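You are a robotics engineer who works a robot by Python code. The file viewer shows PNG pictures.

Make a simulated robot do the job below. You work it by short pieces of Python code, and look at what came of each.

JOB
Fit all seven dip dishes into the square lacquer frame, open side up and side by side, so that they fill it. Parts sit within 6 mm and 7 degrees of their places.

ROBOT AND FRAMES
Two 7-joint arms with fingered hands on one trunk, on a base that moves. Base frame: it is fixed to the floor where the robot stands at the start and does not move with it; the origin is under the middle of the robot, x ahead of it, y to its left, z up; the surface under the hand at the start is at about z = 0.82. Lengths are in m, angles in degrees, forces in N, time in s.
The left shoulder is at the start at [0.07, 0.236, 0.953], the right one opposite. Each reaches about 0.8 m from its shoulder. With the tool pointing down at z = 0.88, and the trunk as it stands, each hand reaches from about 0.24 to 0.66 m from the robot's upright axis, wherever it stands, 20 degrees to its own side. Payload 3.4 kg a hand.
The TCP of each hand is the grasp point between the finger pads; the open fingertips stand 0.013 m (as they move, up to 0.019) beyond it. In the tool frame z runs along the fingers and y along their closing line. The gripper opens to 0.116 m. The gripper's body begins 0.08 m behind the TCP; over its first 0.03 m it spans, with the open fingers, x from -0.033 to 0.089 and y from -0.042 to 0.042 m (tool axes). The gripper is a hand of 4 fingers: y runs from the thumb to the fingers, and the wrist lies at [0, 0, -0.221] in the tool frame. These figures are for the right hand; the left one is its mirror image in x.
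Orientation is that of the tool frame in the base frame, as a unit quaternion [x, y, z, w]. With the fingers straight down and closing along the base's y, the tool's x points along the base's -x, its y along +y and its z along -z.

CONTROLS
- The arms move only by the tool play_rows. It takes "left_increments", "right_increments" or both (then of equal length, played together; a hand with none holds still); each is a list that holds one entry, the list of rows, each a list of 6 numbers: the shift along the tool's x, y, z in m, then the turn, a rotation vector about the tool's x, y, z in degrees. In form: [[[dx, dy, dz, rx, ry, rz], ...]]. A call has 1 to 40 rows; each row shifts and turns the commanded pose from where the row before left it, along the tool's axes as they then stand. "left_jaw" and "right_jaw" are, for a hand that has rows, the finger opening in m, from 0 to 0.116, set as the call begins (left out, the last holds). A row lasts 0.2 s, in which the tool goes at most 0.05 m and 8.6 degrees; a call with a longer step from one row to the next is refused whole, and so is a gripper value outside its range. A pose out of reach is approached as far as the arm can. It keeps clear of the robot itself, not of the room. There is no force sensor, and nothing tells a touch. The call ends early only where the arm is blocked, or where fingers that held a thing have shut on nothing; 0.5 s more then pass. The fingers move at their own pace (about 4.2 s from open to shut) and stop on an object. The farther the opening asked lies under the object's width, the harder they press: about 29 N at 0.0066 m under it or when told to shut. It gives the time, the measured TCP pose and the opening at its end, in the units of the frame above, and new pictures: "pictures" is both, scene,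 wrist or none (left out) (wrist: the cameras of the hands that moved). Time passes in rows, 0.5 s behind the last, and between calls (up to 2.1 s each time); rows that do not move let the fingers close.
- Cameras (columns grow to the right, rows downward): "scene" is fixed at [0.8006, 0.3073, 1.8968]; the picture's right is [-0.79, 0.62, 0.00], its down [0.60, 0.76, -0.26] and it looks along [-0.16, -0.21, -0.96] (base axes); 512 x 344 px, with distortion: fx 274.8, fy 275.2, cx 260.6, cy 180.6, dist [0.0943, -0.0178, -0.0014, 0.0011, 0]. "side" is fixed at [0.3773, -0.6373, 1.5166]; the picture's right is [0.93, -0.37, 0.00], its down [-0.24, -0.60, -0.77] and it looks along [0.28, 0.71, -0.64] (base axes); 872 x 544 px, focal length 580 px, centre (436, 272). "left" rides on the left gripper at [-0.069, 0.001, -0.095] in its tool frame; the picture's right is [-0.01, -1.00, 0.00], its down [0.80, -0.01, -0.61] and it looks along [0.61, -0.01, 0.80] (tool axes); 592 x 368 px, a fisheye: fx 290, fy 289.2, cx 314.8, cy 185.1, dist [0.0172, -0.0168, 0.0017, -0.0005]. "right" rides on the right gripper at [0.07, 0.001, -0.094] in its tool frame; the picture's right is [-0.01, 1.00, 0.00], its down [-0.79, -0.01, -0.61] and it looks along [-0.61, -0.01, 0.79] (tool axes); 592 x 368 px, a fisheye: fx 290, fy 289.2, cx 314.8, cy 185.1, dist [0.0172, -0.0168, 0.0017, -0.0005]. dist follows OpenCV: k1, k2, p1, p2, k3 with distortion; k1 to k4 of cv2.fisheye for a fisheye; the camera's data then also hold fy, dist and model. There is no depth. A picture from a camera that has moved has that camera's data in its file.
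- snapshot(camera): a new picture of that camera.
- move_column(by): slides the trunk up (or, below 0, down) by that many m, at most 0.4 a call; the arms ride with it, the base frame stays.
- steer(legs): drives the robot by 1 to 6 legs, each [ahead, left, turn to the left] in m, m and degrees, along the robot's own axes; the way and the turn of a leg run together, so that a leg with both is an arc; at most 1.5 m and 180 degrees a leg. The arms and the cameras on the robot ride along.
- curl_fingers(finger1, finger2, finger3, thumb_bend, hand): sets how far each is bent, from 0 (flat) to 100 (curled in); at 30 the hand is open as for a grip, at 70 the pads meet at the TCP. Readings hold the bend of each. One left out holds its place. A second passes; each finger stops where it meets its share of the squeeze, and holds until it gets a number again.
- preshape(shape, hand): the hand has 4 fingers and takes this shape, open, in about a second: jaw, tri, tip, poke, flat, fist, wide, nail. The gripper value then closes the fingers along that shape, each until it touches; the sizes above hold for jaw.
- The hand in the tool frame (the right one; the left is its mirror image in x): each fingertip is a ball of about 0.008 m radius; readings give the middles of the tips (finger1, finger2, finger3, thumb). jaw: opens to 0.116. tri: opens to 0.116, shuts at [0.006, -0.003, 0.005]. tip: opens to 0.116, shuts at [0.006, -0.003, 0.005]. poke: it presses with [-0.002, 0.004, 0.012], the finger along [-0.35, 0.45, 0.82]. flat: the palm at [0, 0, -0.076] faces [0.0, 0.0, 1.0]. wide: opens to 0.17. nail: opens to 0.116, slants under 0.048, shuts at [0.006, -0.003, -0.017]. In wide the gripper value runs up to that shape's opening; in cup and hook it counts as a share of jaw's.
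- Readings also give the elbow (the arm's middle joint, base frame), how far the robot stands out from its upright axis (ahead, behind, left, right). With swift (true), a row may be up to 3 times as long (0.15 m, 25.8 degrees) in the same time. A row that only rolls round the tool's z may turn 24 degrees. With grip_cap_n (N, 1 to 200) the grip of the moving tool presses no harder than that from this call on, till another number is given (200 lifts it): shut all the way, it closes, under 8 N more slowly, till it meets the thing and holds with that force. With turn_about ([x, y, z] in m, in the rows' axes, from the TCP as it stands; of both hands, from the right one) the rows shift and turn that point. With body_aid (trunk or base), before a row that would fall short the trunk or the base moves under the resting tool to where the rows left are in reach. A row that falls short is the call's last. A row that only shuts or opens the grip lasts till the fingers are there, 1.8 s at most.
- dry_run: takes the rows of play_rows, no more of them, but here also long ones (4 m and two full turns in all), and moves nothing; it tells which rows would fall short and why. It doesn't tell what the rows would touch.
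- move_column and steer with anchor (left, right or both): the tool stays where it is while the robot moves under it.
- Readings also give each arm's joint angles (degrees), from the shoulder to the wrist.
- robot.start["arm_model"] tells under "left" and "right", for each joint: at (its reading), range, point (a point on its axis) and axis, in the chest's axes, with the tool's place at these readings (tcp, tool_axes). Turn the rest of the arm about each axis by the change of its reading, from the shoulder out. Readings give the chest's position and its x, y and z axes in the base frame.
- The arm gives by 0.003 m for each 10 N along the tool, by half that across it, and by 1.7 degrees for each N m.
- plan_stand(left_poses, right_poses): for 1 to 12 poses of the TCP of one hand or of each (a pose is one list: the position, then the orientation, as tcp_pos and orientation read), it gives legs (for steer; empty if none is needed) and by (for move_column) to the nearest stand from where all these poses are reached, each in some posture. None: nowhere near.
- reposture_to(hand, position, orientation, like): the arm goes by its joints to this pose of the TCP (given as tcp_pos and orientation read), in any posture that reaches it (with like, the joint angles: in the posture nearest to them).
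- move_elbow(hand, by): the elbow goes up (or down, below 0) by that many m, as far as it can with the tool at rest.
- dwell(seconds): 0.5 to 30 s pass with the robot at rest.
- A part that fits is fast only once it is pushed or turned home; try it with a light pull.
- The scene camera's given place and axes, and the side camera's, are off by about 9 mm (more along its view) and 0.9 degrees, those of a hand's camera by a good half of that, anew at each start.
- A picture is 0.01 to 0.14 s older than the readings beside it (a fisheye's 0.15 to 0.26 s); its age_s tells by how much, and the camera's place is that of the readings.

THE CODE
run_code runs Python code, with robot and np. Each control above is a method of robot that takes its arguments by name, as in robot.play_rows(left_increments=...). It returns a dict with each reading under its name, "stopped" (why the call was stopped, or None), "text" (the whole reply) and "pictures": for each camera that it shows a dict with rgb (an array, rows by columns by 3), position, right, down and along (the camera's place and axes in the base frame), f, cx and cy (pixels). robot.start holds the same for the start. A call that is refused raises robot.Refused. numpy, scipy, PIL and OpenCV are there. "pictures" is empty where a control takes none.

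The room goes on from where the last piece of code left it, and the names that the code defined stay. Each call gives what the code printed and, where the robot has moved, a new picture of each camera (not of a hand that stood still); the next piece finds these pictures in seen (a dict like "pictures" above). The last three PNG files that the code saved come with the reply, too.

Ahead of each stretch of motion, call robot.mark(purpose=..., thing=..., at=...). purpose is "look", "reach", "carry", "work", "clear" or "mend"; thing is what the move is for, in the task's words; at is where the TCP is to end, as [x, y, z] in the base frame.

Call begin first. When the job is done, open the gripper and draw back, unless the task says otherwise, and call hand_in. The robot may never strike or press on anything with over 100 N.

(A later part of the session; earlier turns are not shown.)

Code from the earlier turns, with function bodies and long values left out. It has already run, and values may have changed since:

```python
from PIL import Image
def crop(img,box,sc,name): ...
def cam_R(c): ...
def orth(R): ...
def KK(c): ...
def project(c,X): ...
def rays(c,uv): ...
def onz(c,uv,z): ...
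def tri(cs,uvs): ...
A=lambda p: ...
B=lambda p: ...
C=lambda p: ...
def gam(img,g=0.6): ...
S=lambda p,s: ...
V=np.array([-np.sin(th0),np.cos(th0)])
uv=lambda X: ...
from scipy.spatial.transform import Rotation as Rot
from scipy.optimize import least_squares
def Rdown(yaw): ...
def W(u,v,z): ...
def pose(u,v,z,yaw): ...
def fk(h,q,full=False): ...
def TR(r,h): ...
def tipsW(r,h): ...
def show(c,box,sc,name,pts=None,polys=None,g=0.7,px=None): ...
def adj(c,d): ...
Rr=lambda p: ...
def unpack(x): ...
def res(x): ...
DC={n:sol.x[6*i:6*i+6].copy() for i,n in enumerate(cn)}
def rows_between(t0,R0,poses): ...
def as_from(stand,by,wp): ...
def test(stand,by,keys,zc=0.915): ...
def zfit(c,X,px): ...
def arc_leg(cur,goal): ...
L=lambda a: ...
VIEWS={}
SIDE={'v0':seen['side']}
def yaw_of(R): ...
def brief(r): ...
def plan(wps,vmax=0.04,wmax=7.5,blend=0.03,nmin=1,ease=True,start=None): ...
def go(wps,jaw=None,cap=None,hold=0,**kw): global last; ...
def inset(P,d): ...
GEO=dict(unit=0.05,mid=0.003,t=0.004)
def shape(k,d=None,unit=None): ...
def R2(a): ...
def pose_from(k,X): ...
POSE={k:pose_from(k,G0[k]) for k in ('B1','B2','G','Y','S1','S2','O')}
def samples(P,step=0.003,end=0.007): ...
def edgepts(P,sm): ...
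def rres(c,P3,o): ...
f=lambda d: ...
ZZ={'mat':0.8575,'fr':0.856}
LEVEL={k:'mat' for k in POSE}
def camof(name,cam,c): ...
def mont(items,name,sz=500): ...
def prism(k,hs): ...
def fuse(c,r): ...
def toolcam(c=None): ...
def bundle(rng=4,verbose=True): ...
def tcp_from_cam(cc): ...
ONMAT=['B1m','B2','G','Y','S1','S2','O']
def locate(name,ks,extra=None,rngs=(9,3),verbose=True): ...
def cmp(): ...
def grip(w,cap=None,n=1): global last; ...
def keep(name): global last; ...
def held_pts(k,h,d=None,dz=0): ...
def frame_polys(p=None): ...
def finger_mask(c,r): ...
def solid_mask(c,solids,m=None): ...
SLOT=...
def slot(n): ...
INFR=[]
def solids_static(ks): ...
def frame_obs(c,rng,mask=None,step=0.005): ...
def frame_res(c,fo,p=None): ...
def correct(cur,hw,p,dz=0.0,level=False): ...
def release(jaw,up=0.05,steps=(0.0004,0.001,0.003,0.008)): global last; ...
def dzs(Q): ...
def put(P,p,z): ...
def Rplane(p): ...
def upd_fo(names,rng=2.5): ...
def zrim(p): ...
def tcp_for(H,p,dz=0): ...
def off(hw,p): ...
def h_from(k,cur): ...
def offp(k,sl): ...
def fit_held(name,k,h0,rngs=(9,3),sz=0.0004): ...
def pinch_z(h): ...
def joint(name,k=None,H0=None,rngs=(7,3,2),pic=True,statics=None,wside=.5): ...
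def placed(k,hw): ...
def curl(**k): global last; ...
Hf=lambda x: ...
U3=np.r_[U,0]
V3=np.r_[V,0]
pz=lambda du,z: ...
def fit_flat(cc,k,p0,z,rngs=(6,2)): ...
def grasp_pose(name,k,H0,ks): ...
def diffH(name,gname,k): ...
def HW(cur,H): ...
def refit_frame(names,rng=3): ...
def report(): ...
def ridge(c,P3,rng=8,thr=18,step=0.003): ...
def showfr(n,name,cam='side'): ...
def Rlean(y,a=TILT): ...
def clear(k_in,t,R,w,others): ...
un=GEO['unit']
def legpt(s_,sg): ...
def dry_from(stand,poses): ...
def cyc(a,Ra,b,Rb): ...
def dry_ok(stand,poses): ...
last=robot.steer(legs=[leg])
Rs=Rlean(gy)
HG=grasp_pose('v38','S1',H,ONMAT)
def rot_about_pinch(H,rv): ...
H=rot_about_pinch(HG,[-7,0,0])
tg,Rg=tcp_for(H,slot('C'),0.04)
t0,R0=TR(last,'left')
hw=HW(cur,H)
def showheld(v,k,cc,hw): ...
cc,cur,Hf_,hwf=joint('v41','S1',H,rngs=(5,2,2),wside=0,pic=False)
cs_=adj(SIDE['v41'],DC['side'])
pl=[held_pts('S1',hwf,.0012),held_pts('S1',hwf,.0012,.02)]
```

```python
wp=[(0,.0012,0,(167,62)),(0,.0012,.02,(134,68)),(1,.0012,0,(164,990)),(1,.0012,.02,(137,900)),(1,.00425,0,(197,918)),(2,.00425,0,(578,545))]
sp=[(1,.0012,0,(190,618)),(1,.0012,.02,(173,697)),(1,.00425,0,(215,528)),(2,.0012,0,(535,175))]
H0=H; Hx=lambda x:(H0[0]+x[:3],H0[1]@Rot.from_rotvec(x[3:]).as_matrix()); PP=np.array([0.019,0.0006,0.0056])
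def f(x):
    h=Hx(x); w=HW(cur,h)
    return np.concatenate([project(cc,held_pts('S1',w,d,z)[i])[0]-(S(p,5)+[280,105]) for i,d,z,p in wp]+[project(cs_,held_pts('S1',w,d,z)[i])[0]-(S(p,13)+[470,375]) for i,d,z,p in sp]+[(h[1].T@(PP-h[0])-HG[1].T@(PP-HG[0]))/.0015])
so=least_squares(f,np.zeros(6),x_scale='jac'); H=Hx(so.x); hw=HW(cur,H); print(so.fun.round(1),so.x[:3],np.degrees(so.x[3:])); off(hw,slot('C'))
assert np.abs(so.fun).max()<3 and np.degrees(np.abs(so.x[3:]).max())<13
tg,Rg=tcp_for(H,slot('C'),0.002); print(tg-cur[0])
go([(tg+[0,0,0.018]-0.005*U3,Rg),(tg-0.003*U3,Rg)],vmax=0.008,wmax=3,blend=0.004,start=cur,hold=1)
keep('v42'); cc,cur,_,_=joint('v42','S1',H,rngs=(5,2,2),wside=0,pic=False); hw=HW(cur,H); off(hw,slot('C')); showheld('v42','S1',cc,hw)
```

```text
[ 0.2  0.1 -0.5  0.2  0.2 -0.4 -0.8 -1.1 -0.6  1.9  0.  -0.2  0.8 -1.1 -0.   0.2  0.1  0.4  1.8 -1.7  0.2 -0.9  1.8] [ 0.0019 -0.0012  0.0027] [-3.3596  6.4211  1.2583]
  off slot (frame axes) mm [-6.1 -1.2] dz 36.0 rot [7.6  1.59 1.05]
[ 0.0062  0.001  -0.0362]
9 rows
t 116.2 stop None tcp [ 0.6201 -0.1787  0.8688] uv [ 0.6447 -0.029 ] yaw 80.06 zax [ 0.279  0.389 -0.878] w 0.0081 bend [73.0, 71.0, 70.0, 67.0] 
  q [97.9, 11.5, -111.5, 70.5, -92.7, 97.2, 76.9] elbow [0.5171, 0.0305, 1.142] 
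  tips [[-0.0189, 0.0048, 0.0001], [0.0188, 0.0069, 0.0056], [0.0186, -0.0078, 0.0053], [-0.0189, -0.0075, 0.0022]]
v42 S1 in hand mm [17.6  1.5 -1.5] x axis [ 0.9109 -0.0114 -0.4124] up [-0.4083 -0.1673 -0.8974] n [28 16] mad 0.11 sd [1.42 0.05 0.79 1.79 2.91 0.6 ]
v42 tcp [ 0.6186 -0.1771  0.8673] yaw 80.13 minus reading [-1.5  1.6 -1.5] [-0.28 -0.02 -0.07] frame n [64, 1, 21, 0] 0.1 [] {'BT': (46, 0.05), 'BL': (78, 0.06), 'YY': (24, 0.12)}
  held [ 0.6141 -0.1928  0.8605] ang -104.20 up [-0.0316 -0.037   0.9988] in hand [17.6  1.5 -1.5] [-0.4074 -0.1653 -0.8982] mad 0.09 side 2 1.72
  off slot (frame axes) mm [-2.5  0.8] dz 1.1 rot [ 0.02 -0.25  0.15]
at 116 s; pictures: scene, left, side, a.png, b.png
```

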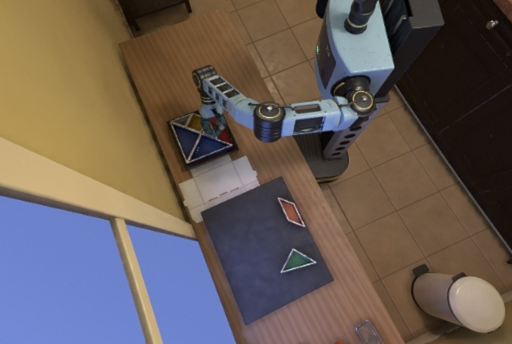

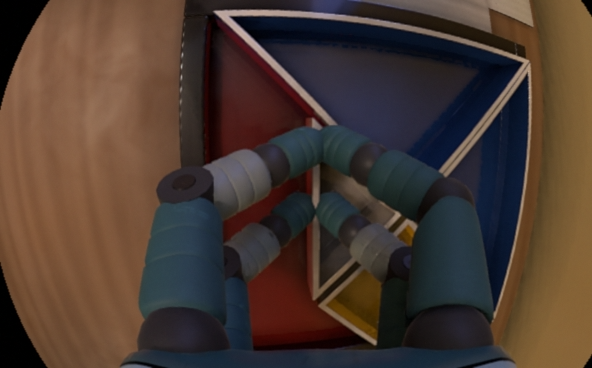

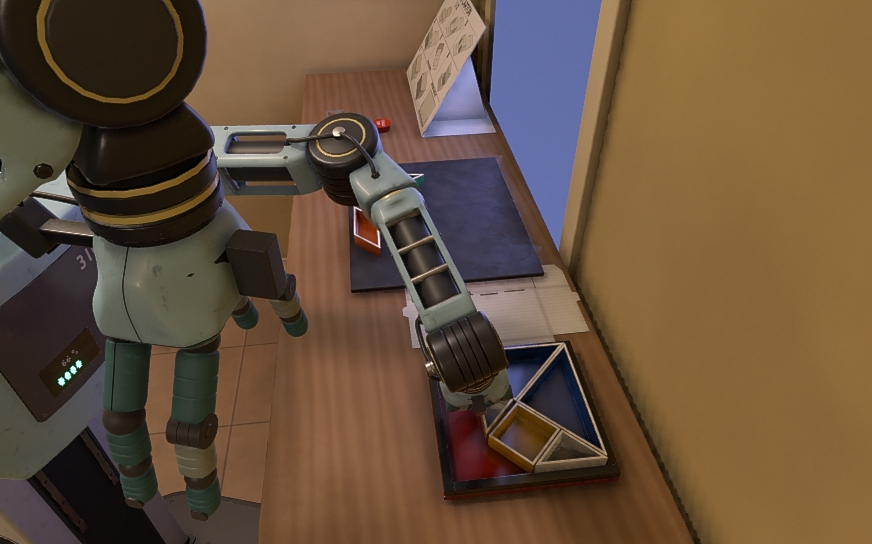

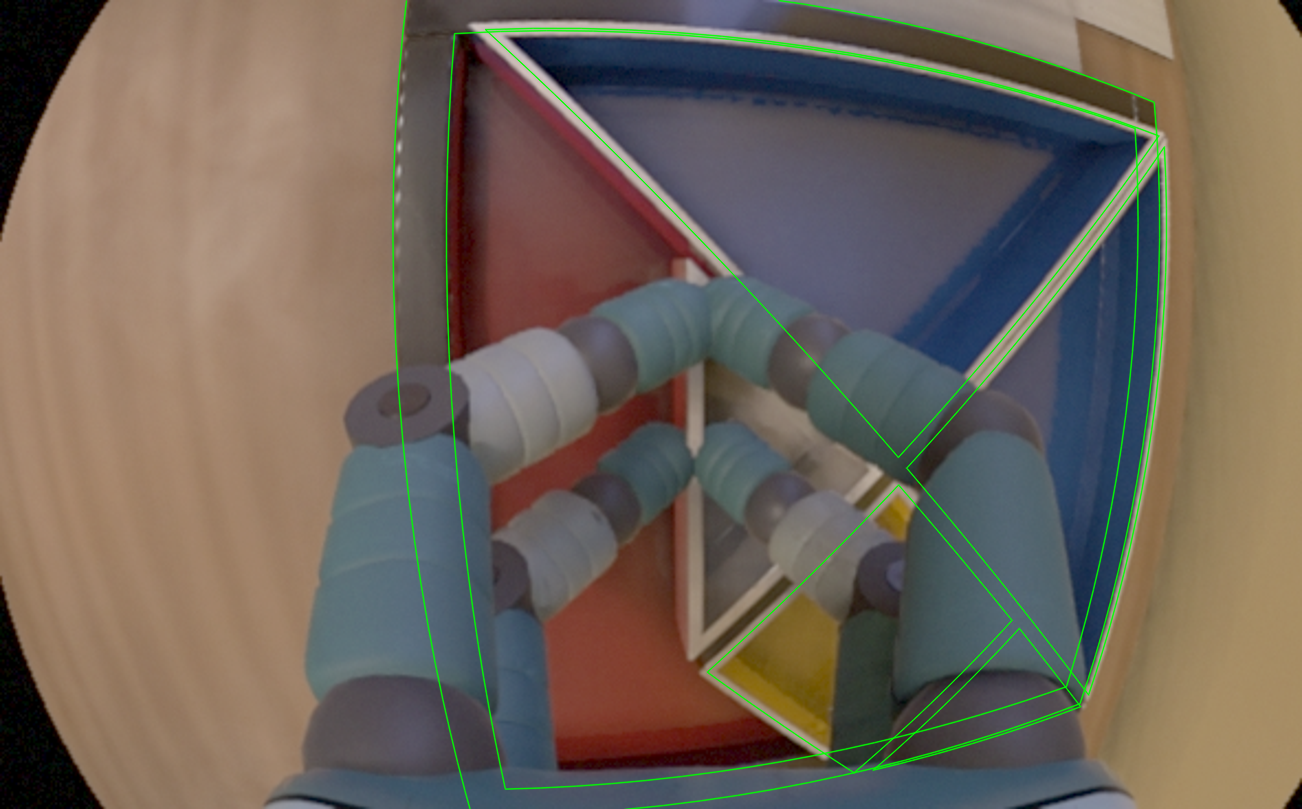

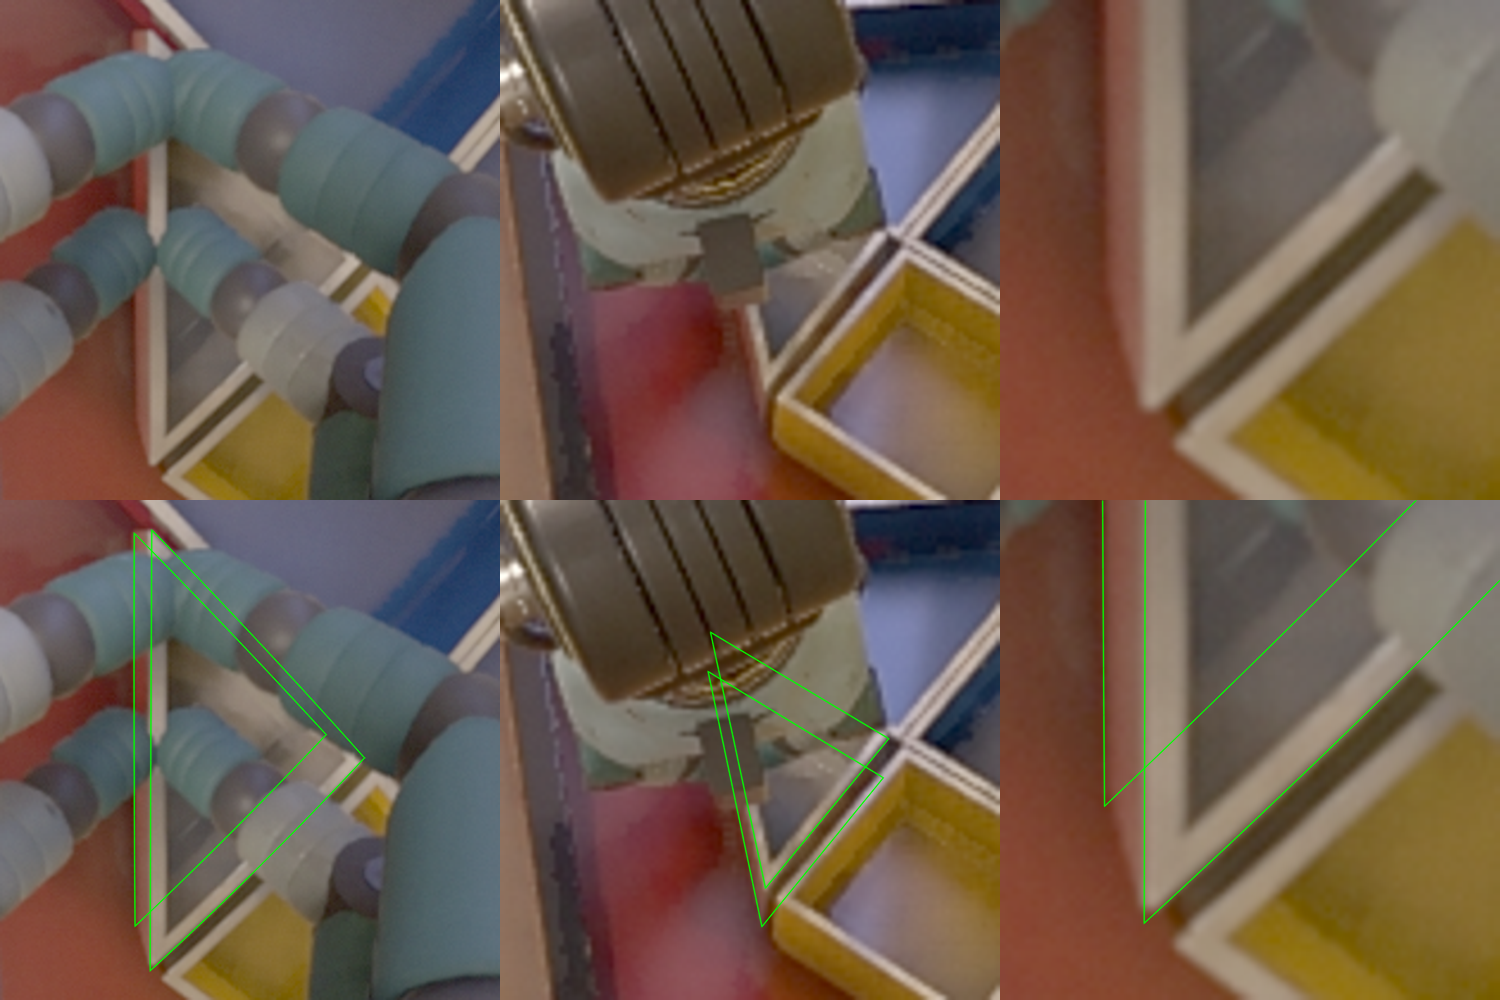

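```python
go([(cur[0]+0.0032*U3-0.0016*V3+[0,0,-0.0008],cur[1])],vmax=0.006,start=cur,hold=1)
robot.mark(purpose='clear',thing='second small white dip dish',at=L(cur[0]+[0,0,0.05]))
release(0.010,0.05,steps=(0.0003,0.001,0.003,0.008))
POSE['SC']=slot('C'); LEVEL['SC']='fr'
keep('v43'); cc,cur,_,_=joint('v43',rngs=(4,2),pic=False); SIDE.pop('v43'); INFR.append('SC')
refit_frame(['v43'],3); showfr('v43','a.png','left')
```

```text
3 rows
t 117.8 stop None tcp [ 0.6218 -0.1809  0.8659] uv [ 0.6468 -0.0307] yaw 80.06 zax [ 0.279  0.389 -0.878] w 0.0072 bend [73.0, 71.0, 71.0, 67.0] 
  q [97.6, 11.0, -111.6, 69.3, -92.8, 97.0, 76.2] elbow [0.5192, 0.0275, 1.1394] 
  tips [[-0.0192, 0.0033, -0.0004], [0.019, 0.0061, 0.0044], [0.0199, -0.0073, 0.0045], [-0.0193, -0.0074, 0.0009]]
t 119.8 stop None tcp [ 0.6216 -0.1807  0.9181] uv [ 0.6466 -0.0306] yaw 80.06 zax [ 0.279  0.389 -0.878] w 0.0092 bend [66.0, 67.0, 66.0, 67.0] 
  q [102.3, 12.0, -109.1, 70.4, -90.5, 101.6, 74.7] elbow [0.5174, 0.0332, 1.164] 
  tips [[-0.0186, 0.0136, 0.0046], [0.0192, 0.0136, 0.0046], [0.0192, -0.0126, 0.0048], [-0.0198, -0.0128, 0.005]]
v43 tcp [ 0.6212 -0.1797  0.9123] yaw 80.07 minus reading [-0.4  1.  -5.8] [-0.06  0.11 -0.15] frame n [123, 27, 30, 0] 0.12 [] {'BT': (35, 0.13), 'BL': (83, 0.07), 'SR': (4, 0.27), 'YY': (33, 0.25)}
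frame [  0.6637  -0.2076 -15.0077   0.8407   0.1012   0.1137] [-0.0008  0.0122] [{'BT': 62, 'BL': 110, 'SR': 4, 'YY': 34, 'SC': 20}]
  BT centre off ideal place mm [ 0.1 -1.2] deg -0.10
  BL centre off ideal place mm [ 0.9 -1.9] deg -0.00
  SR centre off ideal place mm [ 1.4 -1.9] deg -0.61
  YY centre off ideal place mm [ 1.4 -1.7] deg -0.56
  SC centre off ideal place mm [ 2. -2.] deg 0.32
at 120 s; pictures: scene, left, side, a.png
```

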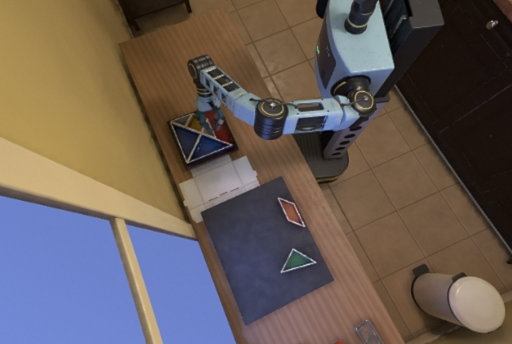

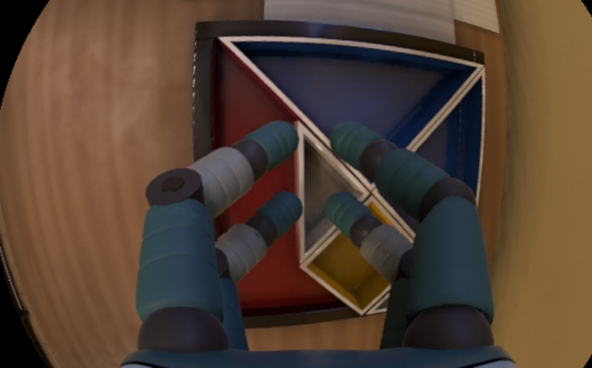

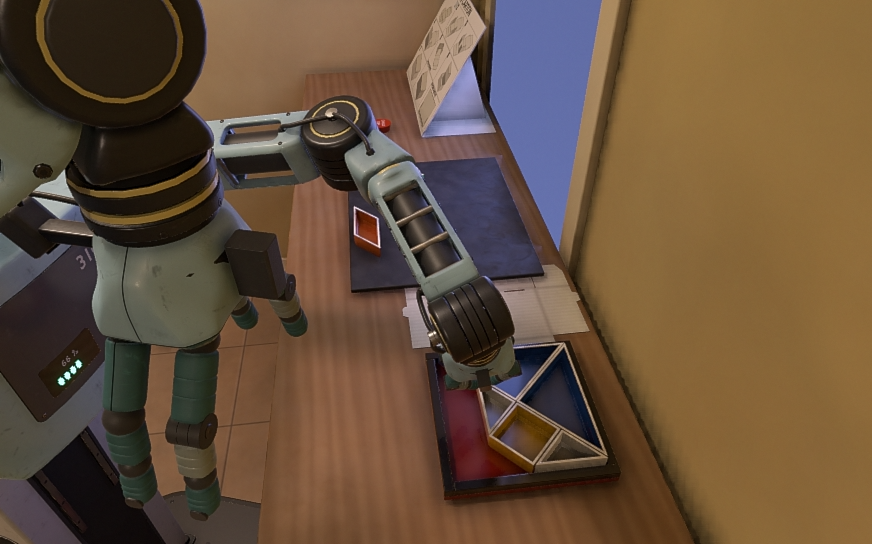

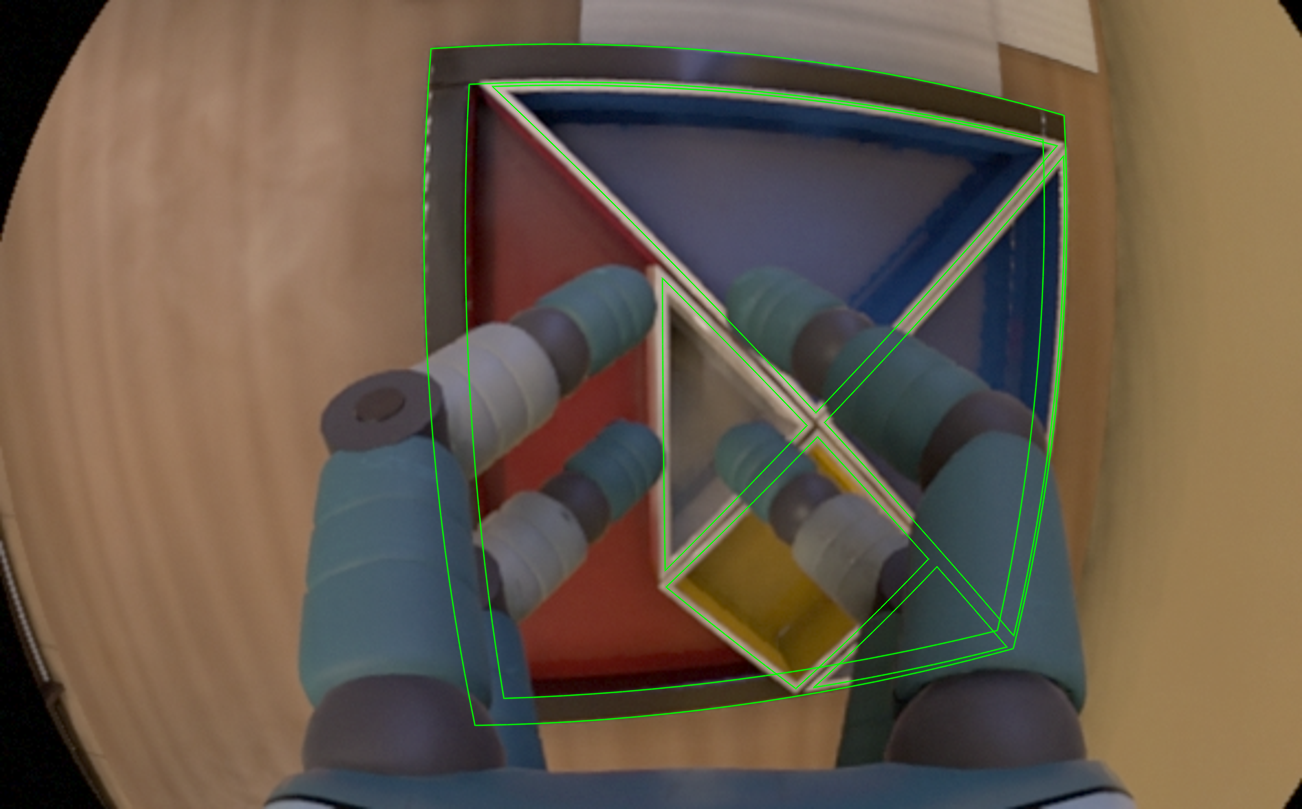

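```python
SLOT['O']=(-1,0,90,.3,-.3)
gy=POSE['O'][2]; g=put([0.031,un-GEO['mid']],POSE['O'],ZZ['mat']-0.0015)[0]
robot.mark(purpose='reach',thing='orange dip dish',at=L(g))
go([(W(0.52,0.29,0.912),Rlean(gy,5)),(g+[0,0,0.04],Rdown(gy))],jaw=0.014,vmax=0.045,blend=0.08,hold=2)
keep('v44'); cc,cur=locate('v44',ONMAT)
show(cc,(0,0,592,368),2.2,'a.png',polys=[put(shape(k),POSE[k],ZZ[LEVEL[k]]) for k in ONMAT])
SIDE['s44']=robot.snapshot(camera='side')['pictures']['side']
refit_frame(['v43','s44'],3); showfr('s44','b.png')
```

```text
15 rows
t 123.5 stop None tcp [0.5709 0.2733 0.8932] uv [0.4913 0.399 ] yaw 75.37 zax [-0.003  0.    -1.   ] w 0.0127 bend [65.0, 65.0, 65.0, 66.0] 
  q [106.9, 122.6, -100.0, 124.8, -94.9, 98.9, 20.6] elbow [0.307, 0.4249, 1.0724] 
  tips [[-0.019, 0.0151, 0.0055], [0.019, 0.0152, 0.0048], [0.019, -0.0151, 0.0052], [-0.0191, -0.0151, 0.0053]]
v44 seen tcp [0.5716 0.2754 0.8935] yaw 76.18 zax [-0.0065 -0.0003 -1.    ] minus reading mm [0.7 2.1 0.3] {'O': (57, 0.05)}
frame [  0.6634  -0.2077 -15.0375   0.8406   0.1012   0.1137] [-0.0024  0.0122] [{'BT': 62, 'BL': 110, 'SR': 4, 'YY': 34, 'SC': 20}, {'BT': 58, 'BL': 78, 'SR': 41, 'YY': 36, 'SC': 25}]
  BT centre off ideal place mm [ 0.  -1.1] deg -0.12
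  BL centre off ideal place mm [ 0.9 -1.8] deg 0.00
  SR centre off ideal place mm [ 1.2 -1.4] deg -0.37
  YY centre off ideal place mm [ 1.3 -1.4] deg -0.44
  SC centre off ideal place mm [ 2.  -1.8] deg 0.33
at 124 s; pictures: scene, left, side, a.png, b.png
```

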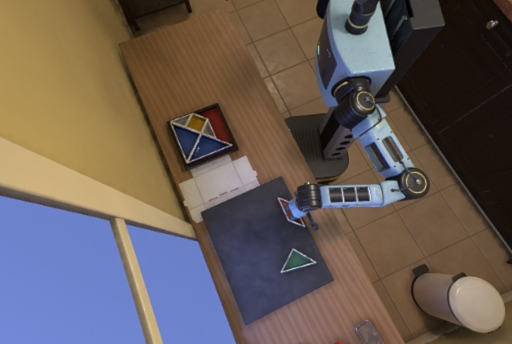

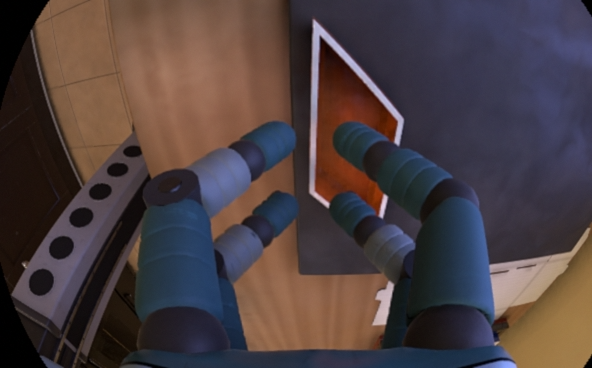

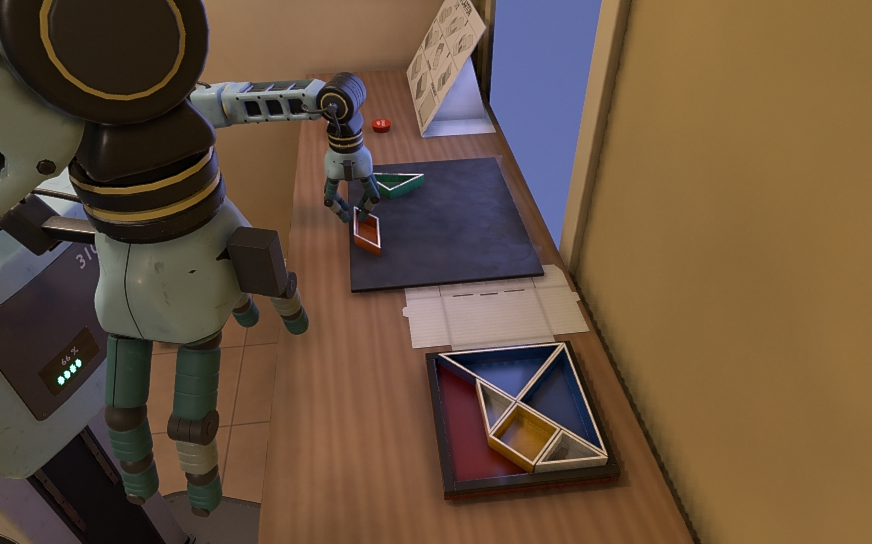

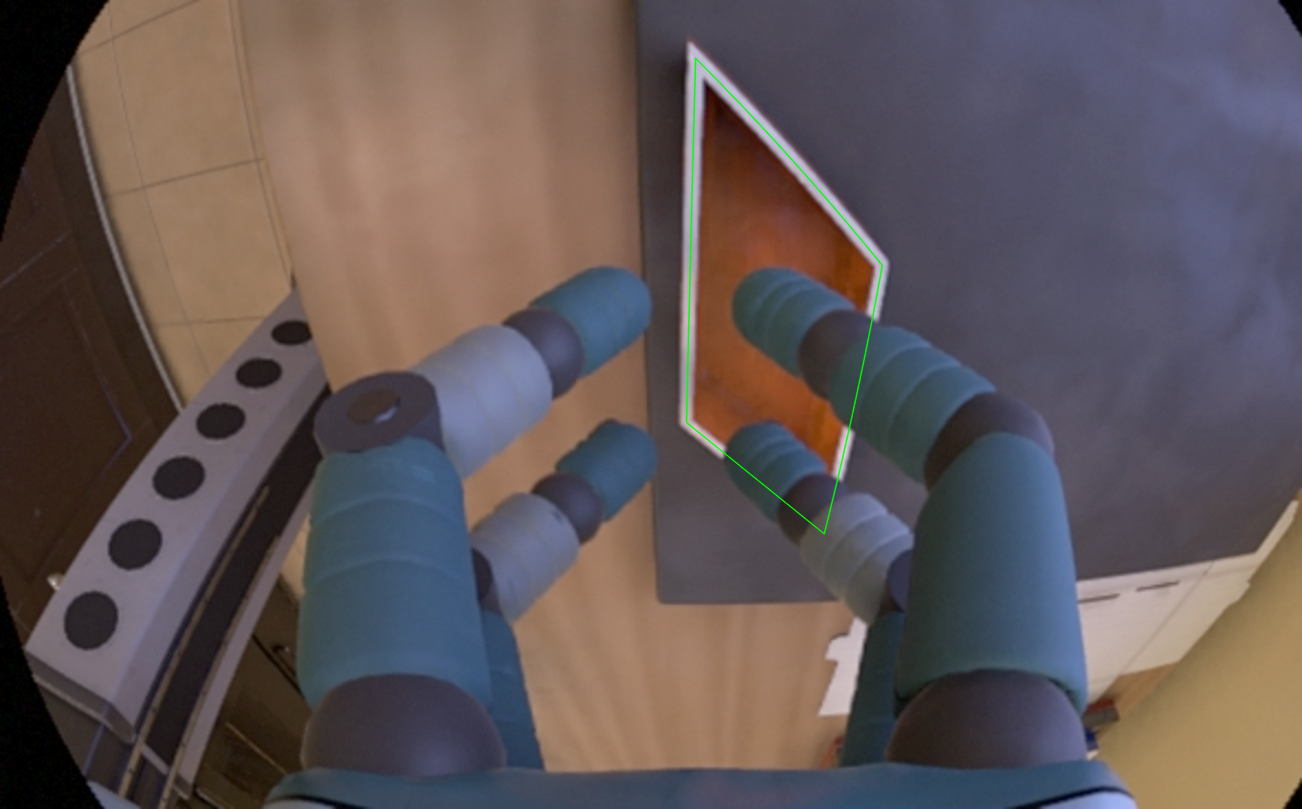

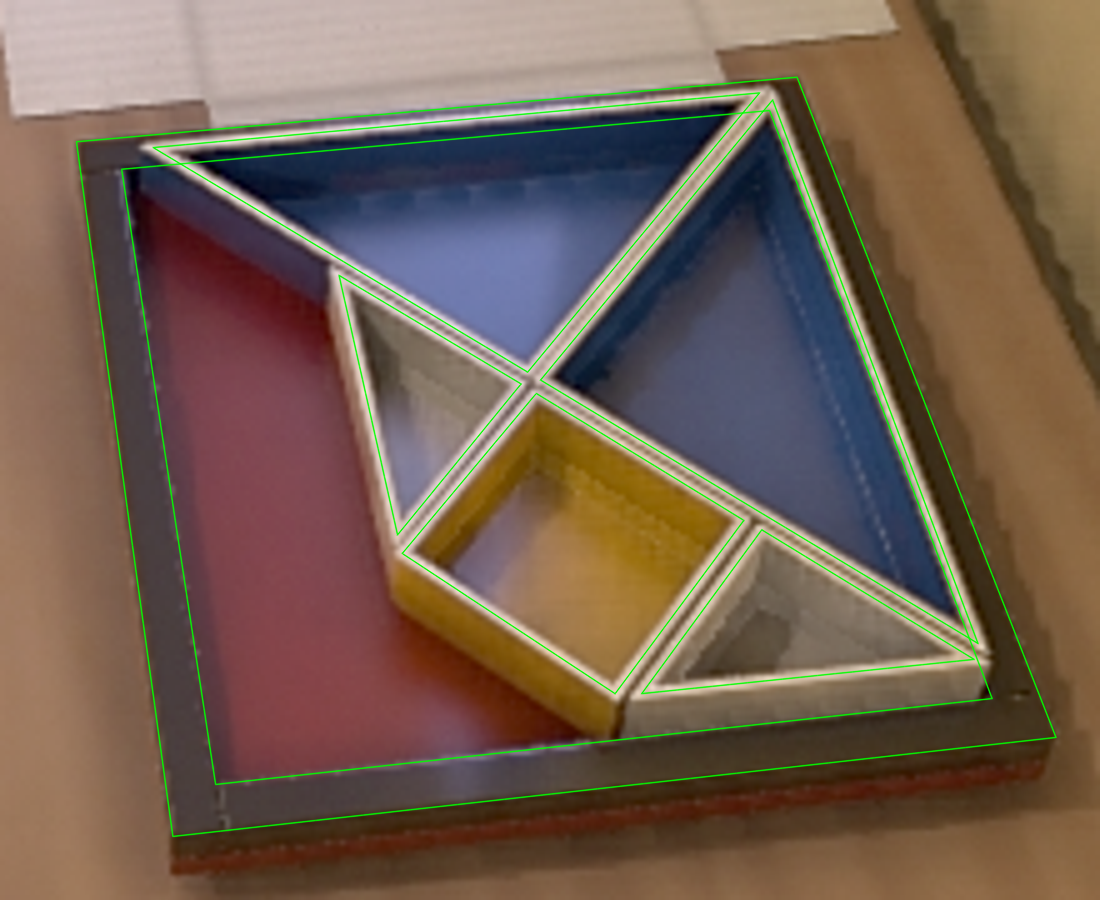

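```python
keep('v44'); cc,cur=locate('v44',ONMAT)
g=put([0.031,un-GEO['mid']],POSE['O'],ZZ['mat']-0.0012)[0]
go([(g+[0,0,0.022],Rdown(gy)),(g,Rdown(gy))],vmax=0.012,blend=0.008,start=cur,hold=1)
keep('v45'); cc,cur=locate('v45',ONMAT); d=cur[0]-g; print(d); assert np.abs(d).max()<0.0035 and d[2]<0.0014
grip(0.0,n=2)
keep('v46'); ONMAT.remove('O'); PINCH=np.zeros(2)
HG=h_from('O',cur); H=fit_held('v46','O',HG,sz=.001); hw=HW(cur,H)
POSE['_']=fit_flat(dict(cc,rgb=VIEWS['v46'][0]['rgb']),'O',np.r_[hw[0][:2],np.degrees(np.arctan2(hw[1][1,0],hw[1][0,0]))],ZZ['mat'],(3,2)); HG=h_from('_',cur); print(HG)
tg,Rg=tcp_for(HG,slot('O'))
robot.mark(purpose='carry',thing='orange dip dish',at=L(tg))
go([(cur[0]+[0,0,0.05],Rdown(gy))],vmax=0.015,start=cur)
keep('v47'); H=diffH('v47','v46','O'); print(H)
assert H[1][2,2]<-0.995 and np.abs(H[0]-HG[0]).max()<0.005
tg,Rg=tcp_for(H,slot('O'),0.035)
go([(np.r_[tg[:2]+0.08*V,0.905],Rg),(tg-0.003*V3,Rg)],vmax=0.04,blend=0.06,hold=2)
keep('v48'); cc,cur,_,_=joint('v48','O',H,rngs=(5,2,2),wside=0); H=diffH('v48','v46','O'); hw=HW(cur,H); off(hw,slot('O'))
```

```text
v44 seen tcp [0.5716 0.2754 0.8935] yaw 76.18 zax [-0.0066 -0.0003 -1.    ] minus reading mm [0.7 2.1 0.3] {'O': (57, 0.07)}
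7 rows
t 125.1 stop None tcp [0.571  0.2708 0.8568] uv [0.492  0.3966] yaw 74.72 zax [ 0.    -0.007 -1.   ] w 0.0127 bend [65.0, 65.0, 65.0, 66.0] 
  q [104.2, 123.0, -105.2, 124.8, -98.0, 91.5, 20.2] elbow [0.3034, 0.4235, 1.0717] 
  tips [[-0.019, 0.0151, 0.0055], [0.019, 0.0152, 0.0048], [0.019, -0.0151, 0.0052], [-0.0191, -0.0151, 0.0053]]
v45 seen tcp [0.5715 0.2709 0.8588] yaw 75.68 zax [-0.0006 -0.0039 -1.    ] minus reading mm [0.5 0.1 2. ] {'O': (66, 0.04)}
[ 0.0011 -0.0023  0.0018]
Traceback (most recent call last):
  File "code66", line 5, in <module>
    keep('v45'); cc,cur=locate('v45',ONMAT); d=cur[0]-g; print(d); assert np.abs(d).max()<0.0035 and d[2]<0.0014
                                                                          ^^^^^^^^^^^^^^^^^^^^^^^^^^^^^^^^^^^^^^
AssertionError
at 125 s; pictures: scene, left, side
```

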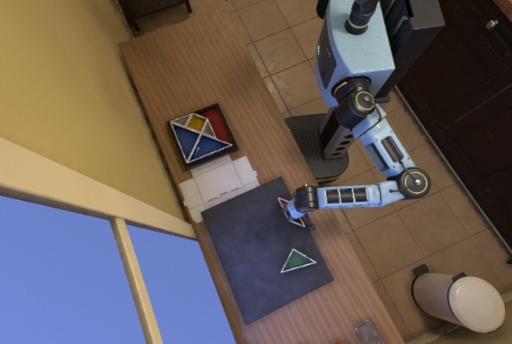

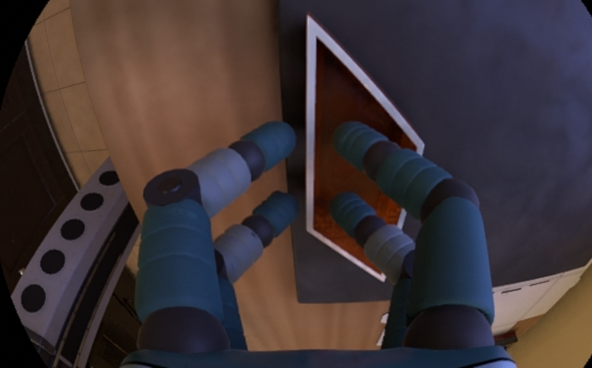

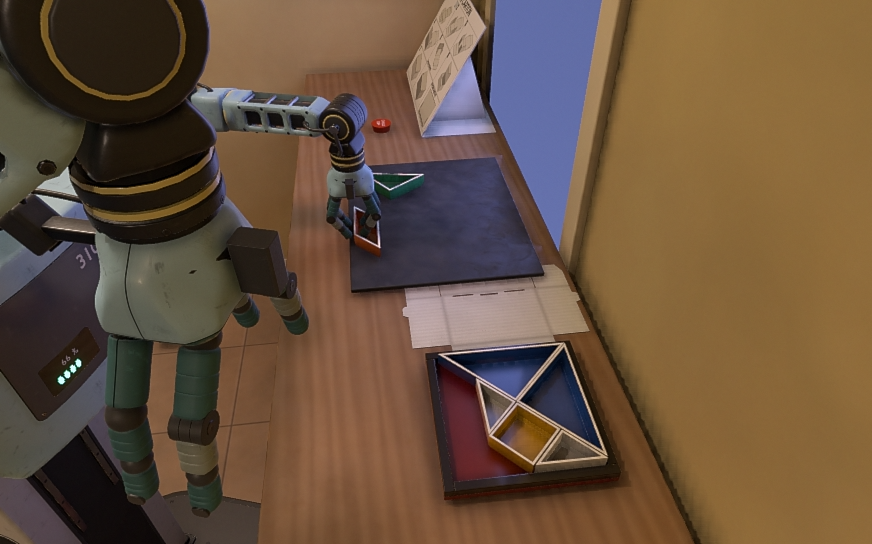

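```python
keep('v45'); cc,cur=locate('v45',ONMAT); d=cur[0]-g; print(d)
if d[2]>0.001:
    go([(cur[0]-[0,0,d[2]+0.0004],cur[1])],vmax=0.012,start=cur,hold=1)
    keep('v45'); cc,cur=locate('v45',ONMAT); d=cur[0]-g; print(d); assert d[2]<0.0014
grip(0.0,n=2)
keep('v46'); ONMAT.remove('O'); PINCH=np.zeros(2)
HG=h_from('O',cur); H=fit_held('v46','O',HG,sz=.001); hw=HW(cur,H)
POSE['_']=fit_flat(dict(cc,rgb=VIEWS['v46'][0]['rgb']),'O',np.r_[hw[0][:2],np.degrees(np.arctan2(hw[1][1,0],hw[1][0,0]))],ZZ['mat'],(3,2)); HG=h_from('_',cur); print(HG)
tg,Rg=tcp_for(HG,slot('O'))
robot.mark(purpose='carry',thing='orange dip dish',at=L(tg))
go([(cur[0]+[0,0,0.05],Rdown(gy))],vmax=0.015,start=cur)
keep('v47'); H=diffH('v47','v46','O'); print(H)
assert H[1][2,2]<-0.995 and np.abs(H[0]-HG[0]).max()<0.005
tg,Rg=tcp_for(H,slot('O'),0.035)
go([(np.r_[tg[:2]+0.08*V,0.905],Rg),(tg-0.003*V3,Rg)],vmax=0.04,blend=0.06,hold=2)
keep('v48'); cc,cur,_,_=joint('v48','O',H,rngs=(5,2,2),wside=0); H=diffH('v48','v46','O'); hw=HW(cur,H); off(hw,slot('O'))
```

```text
v45 seen tcp [0.5715 0.2709 0.8588] yaw 75.68 zax [-0.0003 -0.0039 -1.    ] minus reading mm [0.5 0.1 2. ] {'O': (66, 0.04)}
[ 0.0011 -0.0023  0.0018]
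2 rows
t 125.9 stop None tcp [0.5715 0.2709 0.8545] uv [0.4925 0.3968] yaw 74.72 zax [ 0.    -0.007 -1.   ] w 0.0127 bend [65.0, 65.0, 65.0, 66.0] 
  q [104.1, 122.9, -105.5, 124.7, -98.1, 91.1, 20.3] elbow [0.306, 0.4263, 1.0747] 
  tips [[-0.019, 0.0151, 0.0055], [0.019, 0.0152, 0.0048], [0.019, -0.0151, 0.0052], [-0.0191, -0.0151, 0.0053]]
v45 seen tcp [0.571  0.2712 0.856 ] yaw 75.70 zax [-0.0022 -0.0065 -1.    ] minus reading mm [-0.5  0.3  1.5] {'O': (66, 0.06)}
[ 0.0006 -0.002  -0.0011]
t 127.1 stop None tcp [0.5713 0.2709 0.8545] uv [0.4923 0.3968] yaw 74.72 zax [ 0.002 -0.006 -1.   ] w 0.0004 bend [70.0, 70.0, 71.0, 72.0] 
  q [104.1, 123.0, -105.5, 124.8, -98.1, 91.1, 20.2] elbow [0.3038, 0.4215, 1.075] 
  tips [[-0.0187, 0.0089, 0.0047], [0.0184, 0.0079, 0.0038], [0.0187, -0.0057, 0.0044], [-0.0178, -0.0043, 0.0036]]
v46 O in hand mm [ 28.9 -45.3  -2.5] x axis [-0.9999  0.0059  0.0085] up [-0.0086 -0.009  -0.9999] n [ 8 25 40 19] mad 0.08 sd [0.08 0.05 0.21 0.41 0.42 0.05]
O [ 0.6077  0.2319 75.9083] [ 8 25 40 20] 0.22186650514587417
(array([ 0.029 , -0.0452, -0.0021]), array([[-1.    ,  0.0036,  0.0013],
       [ 0.0036,  1.    , -0.0018],
       [-0.0013, -0.0018, -1.    ]]))
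6 rows
t 128.8 stop None tcp [0.5691 0.2708 0.9067] uv [0.4902 0.3962] yaw 74.31 zax [ 0.006 -0.001 -1.   ] w 0.0004 bend [70.0, 70.0, 71.0, 72.0] 
  q [106.0, 122.4, -96.7, 125.8, -93.2, 100.2, 20.5] elbow [0.3087, 0.4249, 1.0769] 
  tips [[-0.0187, 0.0089, 0.0047], [0.0184, 0.0079, 0.0038], [0.0187, -0.0057, 0.0044], [-0.0178, -0.0043, 0.0036]]
v46 O in hand mm [ 28.9 -45.4  -2.4] x axis [-0.9999  0.0061  0.0104] up [-0.0105 -0.0094 -0.9999] n [ 8 25 40 18] mad 0.08 sd [0.07 0.05 0.21 0.39 0.36 0.05]
v47 O in hand mm [ 28.7 -45.6  -1.8] x axis [-0.9998  0.011   0.0139] up [-0.0141 -0.0244 -0.9996] n [ 8 25 40 16] mad 0.07 sd [0.07 0.05 0.22 0.4  0.41 0.05]
(array([ 0.0289, -0.0455, -0.0015]), array([[-1.    ,  0.0083, -0.0023],
       [ 0.0084,  0.9998, -0.0168],
       [ 0.0021, -0.0168, -0.9999]]))
16 rows
t 132.7 stop None tcp [ 0.5798 -0.1577  0.8868] uv [ 0.6006 -0.018 ] yaw 74.48 zax [ 0.012  0.017 -1.   ] w 0.0005 bend [70.0, 70.0, 71.0, 72.0] 
  q [97.7, 36.1, -100.8, 94.6, -85.1, 84.1, 74.8] elbow [0.5481, 0.1431, 1.1412] 
  tips [[-0.019, 0.0079, 0.0044], [0.0184, 0.0079, 0.0038], [0.0187, -0.0057, 0.0044], [-0.0178, -0.0043, 0.0036]]
v48 O in hand mm [ 28.9 -45.6  -1.8] x axis [-0.9999  0.0061  0.0121] up [-0.0123 -0.0242 -0.9996] n [ 8 25 40 18] mad 0.11 sd [0.07 0.05 0.24 0.42 0.37 0.05]
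v48 tcp [ 0.579  -0.157   0.8858] yaw 74.43 minus reading [-0.8  0.7 -1. ] [-0.19  0.02  0.22] frame n [77, 13, 9, 0] 0.12 [] {'BT': (75, 0.07), 'BL': (85, 0.1), 'SR': (14, 0.28), 'SC': (4, 0.09)}
  held [ 0.6151 -0.1972  0.8861] ang 74.78 up [ 0.0483 -0.0107  0.9988] in hand [ 29.  -45.5  -0.6] [-0.0209 -0.0536 -0.9983] mad 0.08 side 19 0.11
v46 O in hand mm [ 28.9 -45.4  -2.4] x axis [-0.9999  0.0061  0.0104] up [-0.0105 -0.0094 -0.9999] n [ 8 25 40 18] mad 0.08 sd [0.07 0.05 0.21 0.39 0.36 0.05]
v48 O in hand mm [ 28.9 -45.6  -1.8] x axis [-0.9999  0.0062  0.0105] up [-0.0107 -0.0242 -0.9997] n [ 9 25 40 17] mad 0.11 sd [0.07 0.05 0.22 0.42 0.36 0.05]
  off slot (frame axes) mm [ 0.1 -2.2] dz 30.6 rot [ 0.57  0.25 -0.33]
at 133 s; pictures: scene, left, side, a.png, b.png
```

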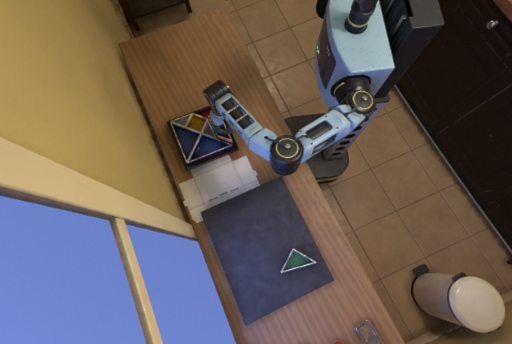

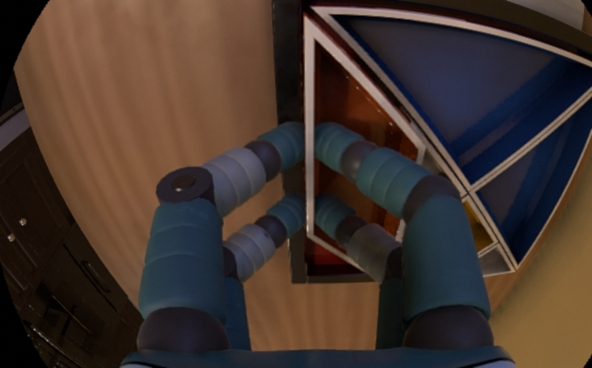

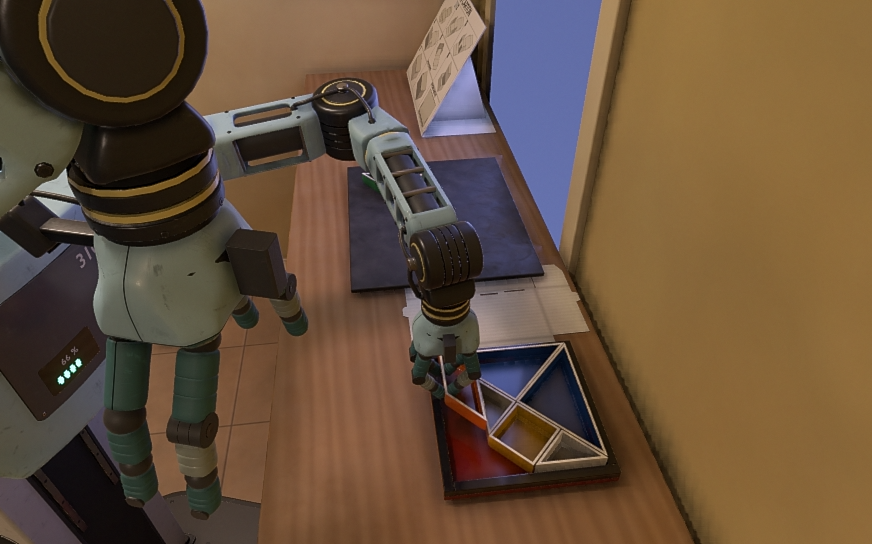

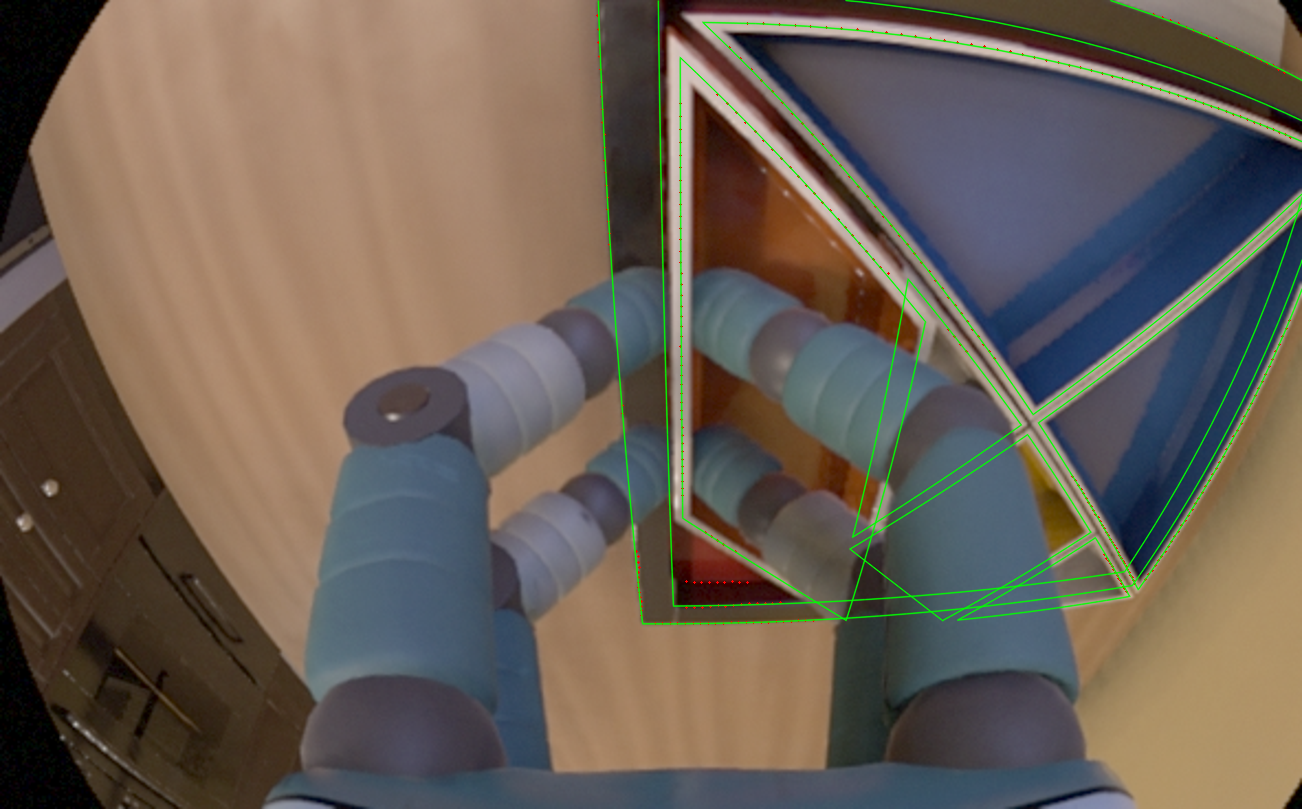

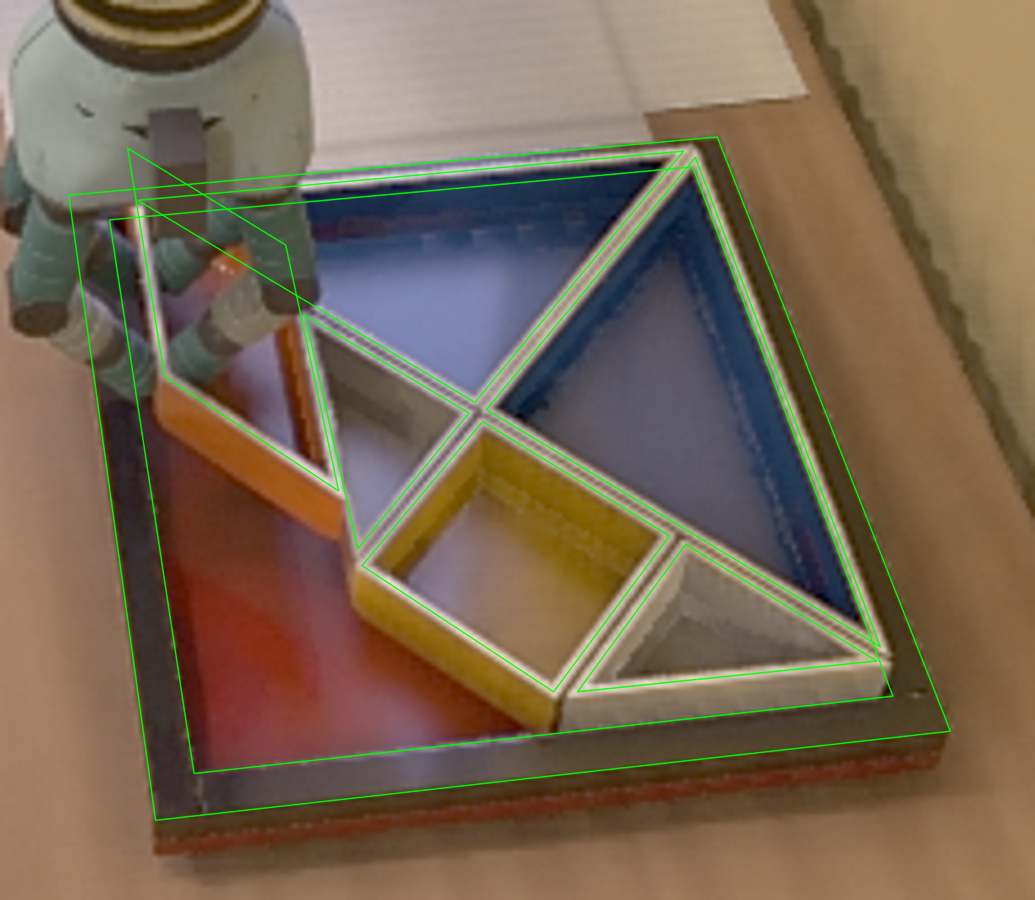

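```python
tg,Rg=tcp_for(H,slot('O'),0.0)
print(tg)
robot.mark(purpose='carry',thing='orange dip dish',at=L(tg))
r=go([(tg+np.array([0,0,.014])-0.002*V3,Rg),(tg+np.array([0,0,.004]),Rg),(tg,Rg)],vmax=0.008,wmax=1.5,blend=0.004,start=cur,hold=2)
keep('v49'); cc,cur,_,_=joint('v49','O',H,rngs=(4,2,2),wside=0); H=diffH('v49','v46','O'); hw=HW(cur,H); print(off(hw,slot('O')))
```

```text
[ 0.5793 -0.1551  0.8546]
9 rows
t 134.6 stop None tcp [ 0.5803 -0.1547  0.8576] uv [ 0.6004 -0.015 ] yaw 74.89 zax [ 0.018  0.009 -1.   ] w 0.0005 bend [70.0, 70.0, 71.0, 71.0] 
  q [94.9, 36.5, -102.3, 95.1, -88.0, 80.8, 75.7] elbow [0.5484, 0.1431, 1.13] 
  tips [[-0.019, 0.0079, 0.0044], [0.0184, 0.0079, 0.0038], [0.0187, -0.0057, 0.0044], [-0.0178, -0.0043, 0.0036]]
v49 O in hand mm [ 28.9 -45.6  -1.7] x axis [-1.      0.0057  0.0054] up [-0.0055 -0.0265 -0.9996] n [ 9 25 40 18] mad 0.08 sd [0.07 0.05 0.19 0.39 0.33 0.05]
v49 tcp [ 0.5798 -0.1539  0.8569] yaw 74.94 minus reading [-0.5  0.8 -0.7] [-0.34  0.25  0.31] frame n [80, 55, 18, 0] 0.24 [] {'BT': (64, 0.1), 'BL': (60, 0.07), 'SR': (15, 0.28)}
  held [ 0.6162 -0.1939  0.8572] ang 75.25 up [ 0.0434 -0.0129  0.999 ] in hand [ 29.1 -45.5  -0.5] [-0.0171 -0.0528 -0.9985] mad 0.06 side 31 0.08
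v46 O in hand mm [ 28.9 -45.4  -2.4] x axis [-0.9999  0.0061  0.0104] up [-0.0105 -0.0094 -0.9999] n [ 8 25 40 18] mad 0.08 sd [0.07 0.05 0.21 0.39 0.36 0.05]
v49 O in hand mm [ 28.9 -45.6  -1.7] x axis [-1.      0.0057  0.0055] up [-0.0057 -0.027  -0.9996] n [ 9 25 40 18] mad 0.08 sd [0.07 0.05 0.19 0.39 0.33 0.05]
  off slot (frame axes) mm [0.2 1.4] dz 1.7 rot [0.83 0.15 0.16]
None
at 135 s; pictures: scene, left, side, a.png, b.png
```

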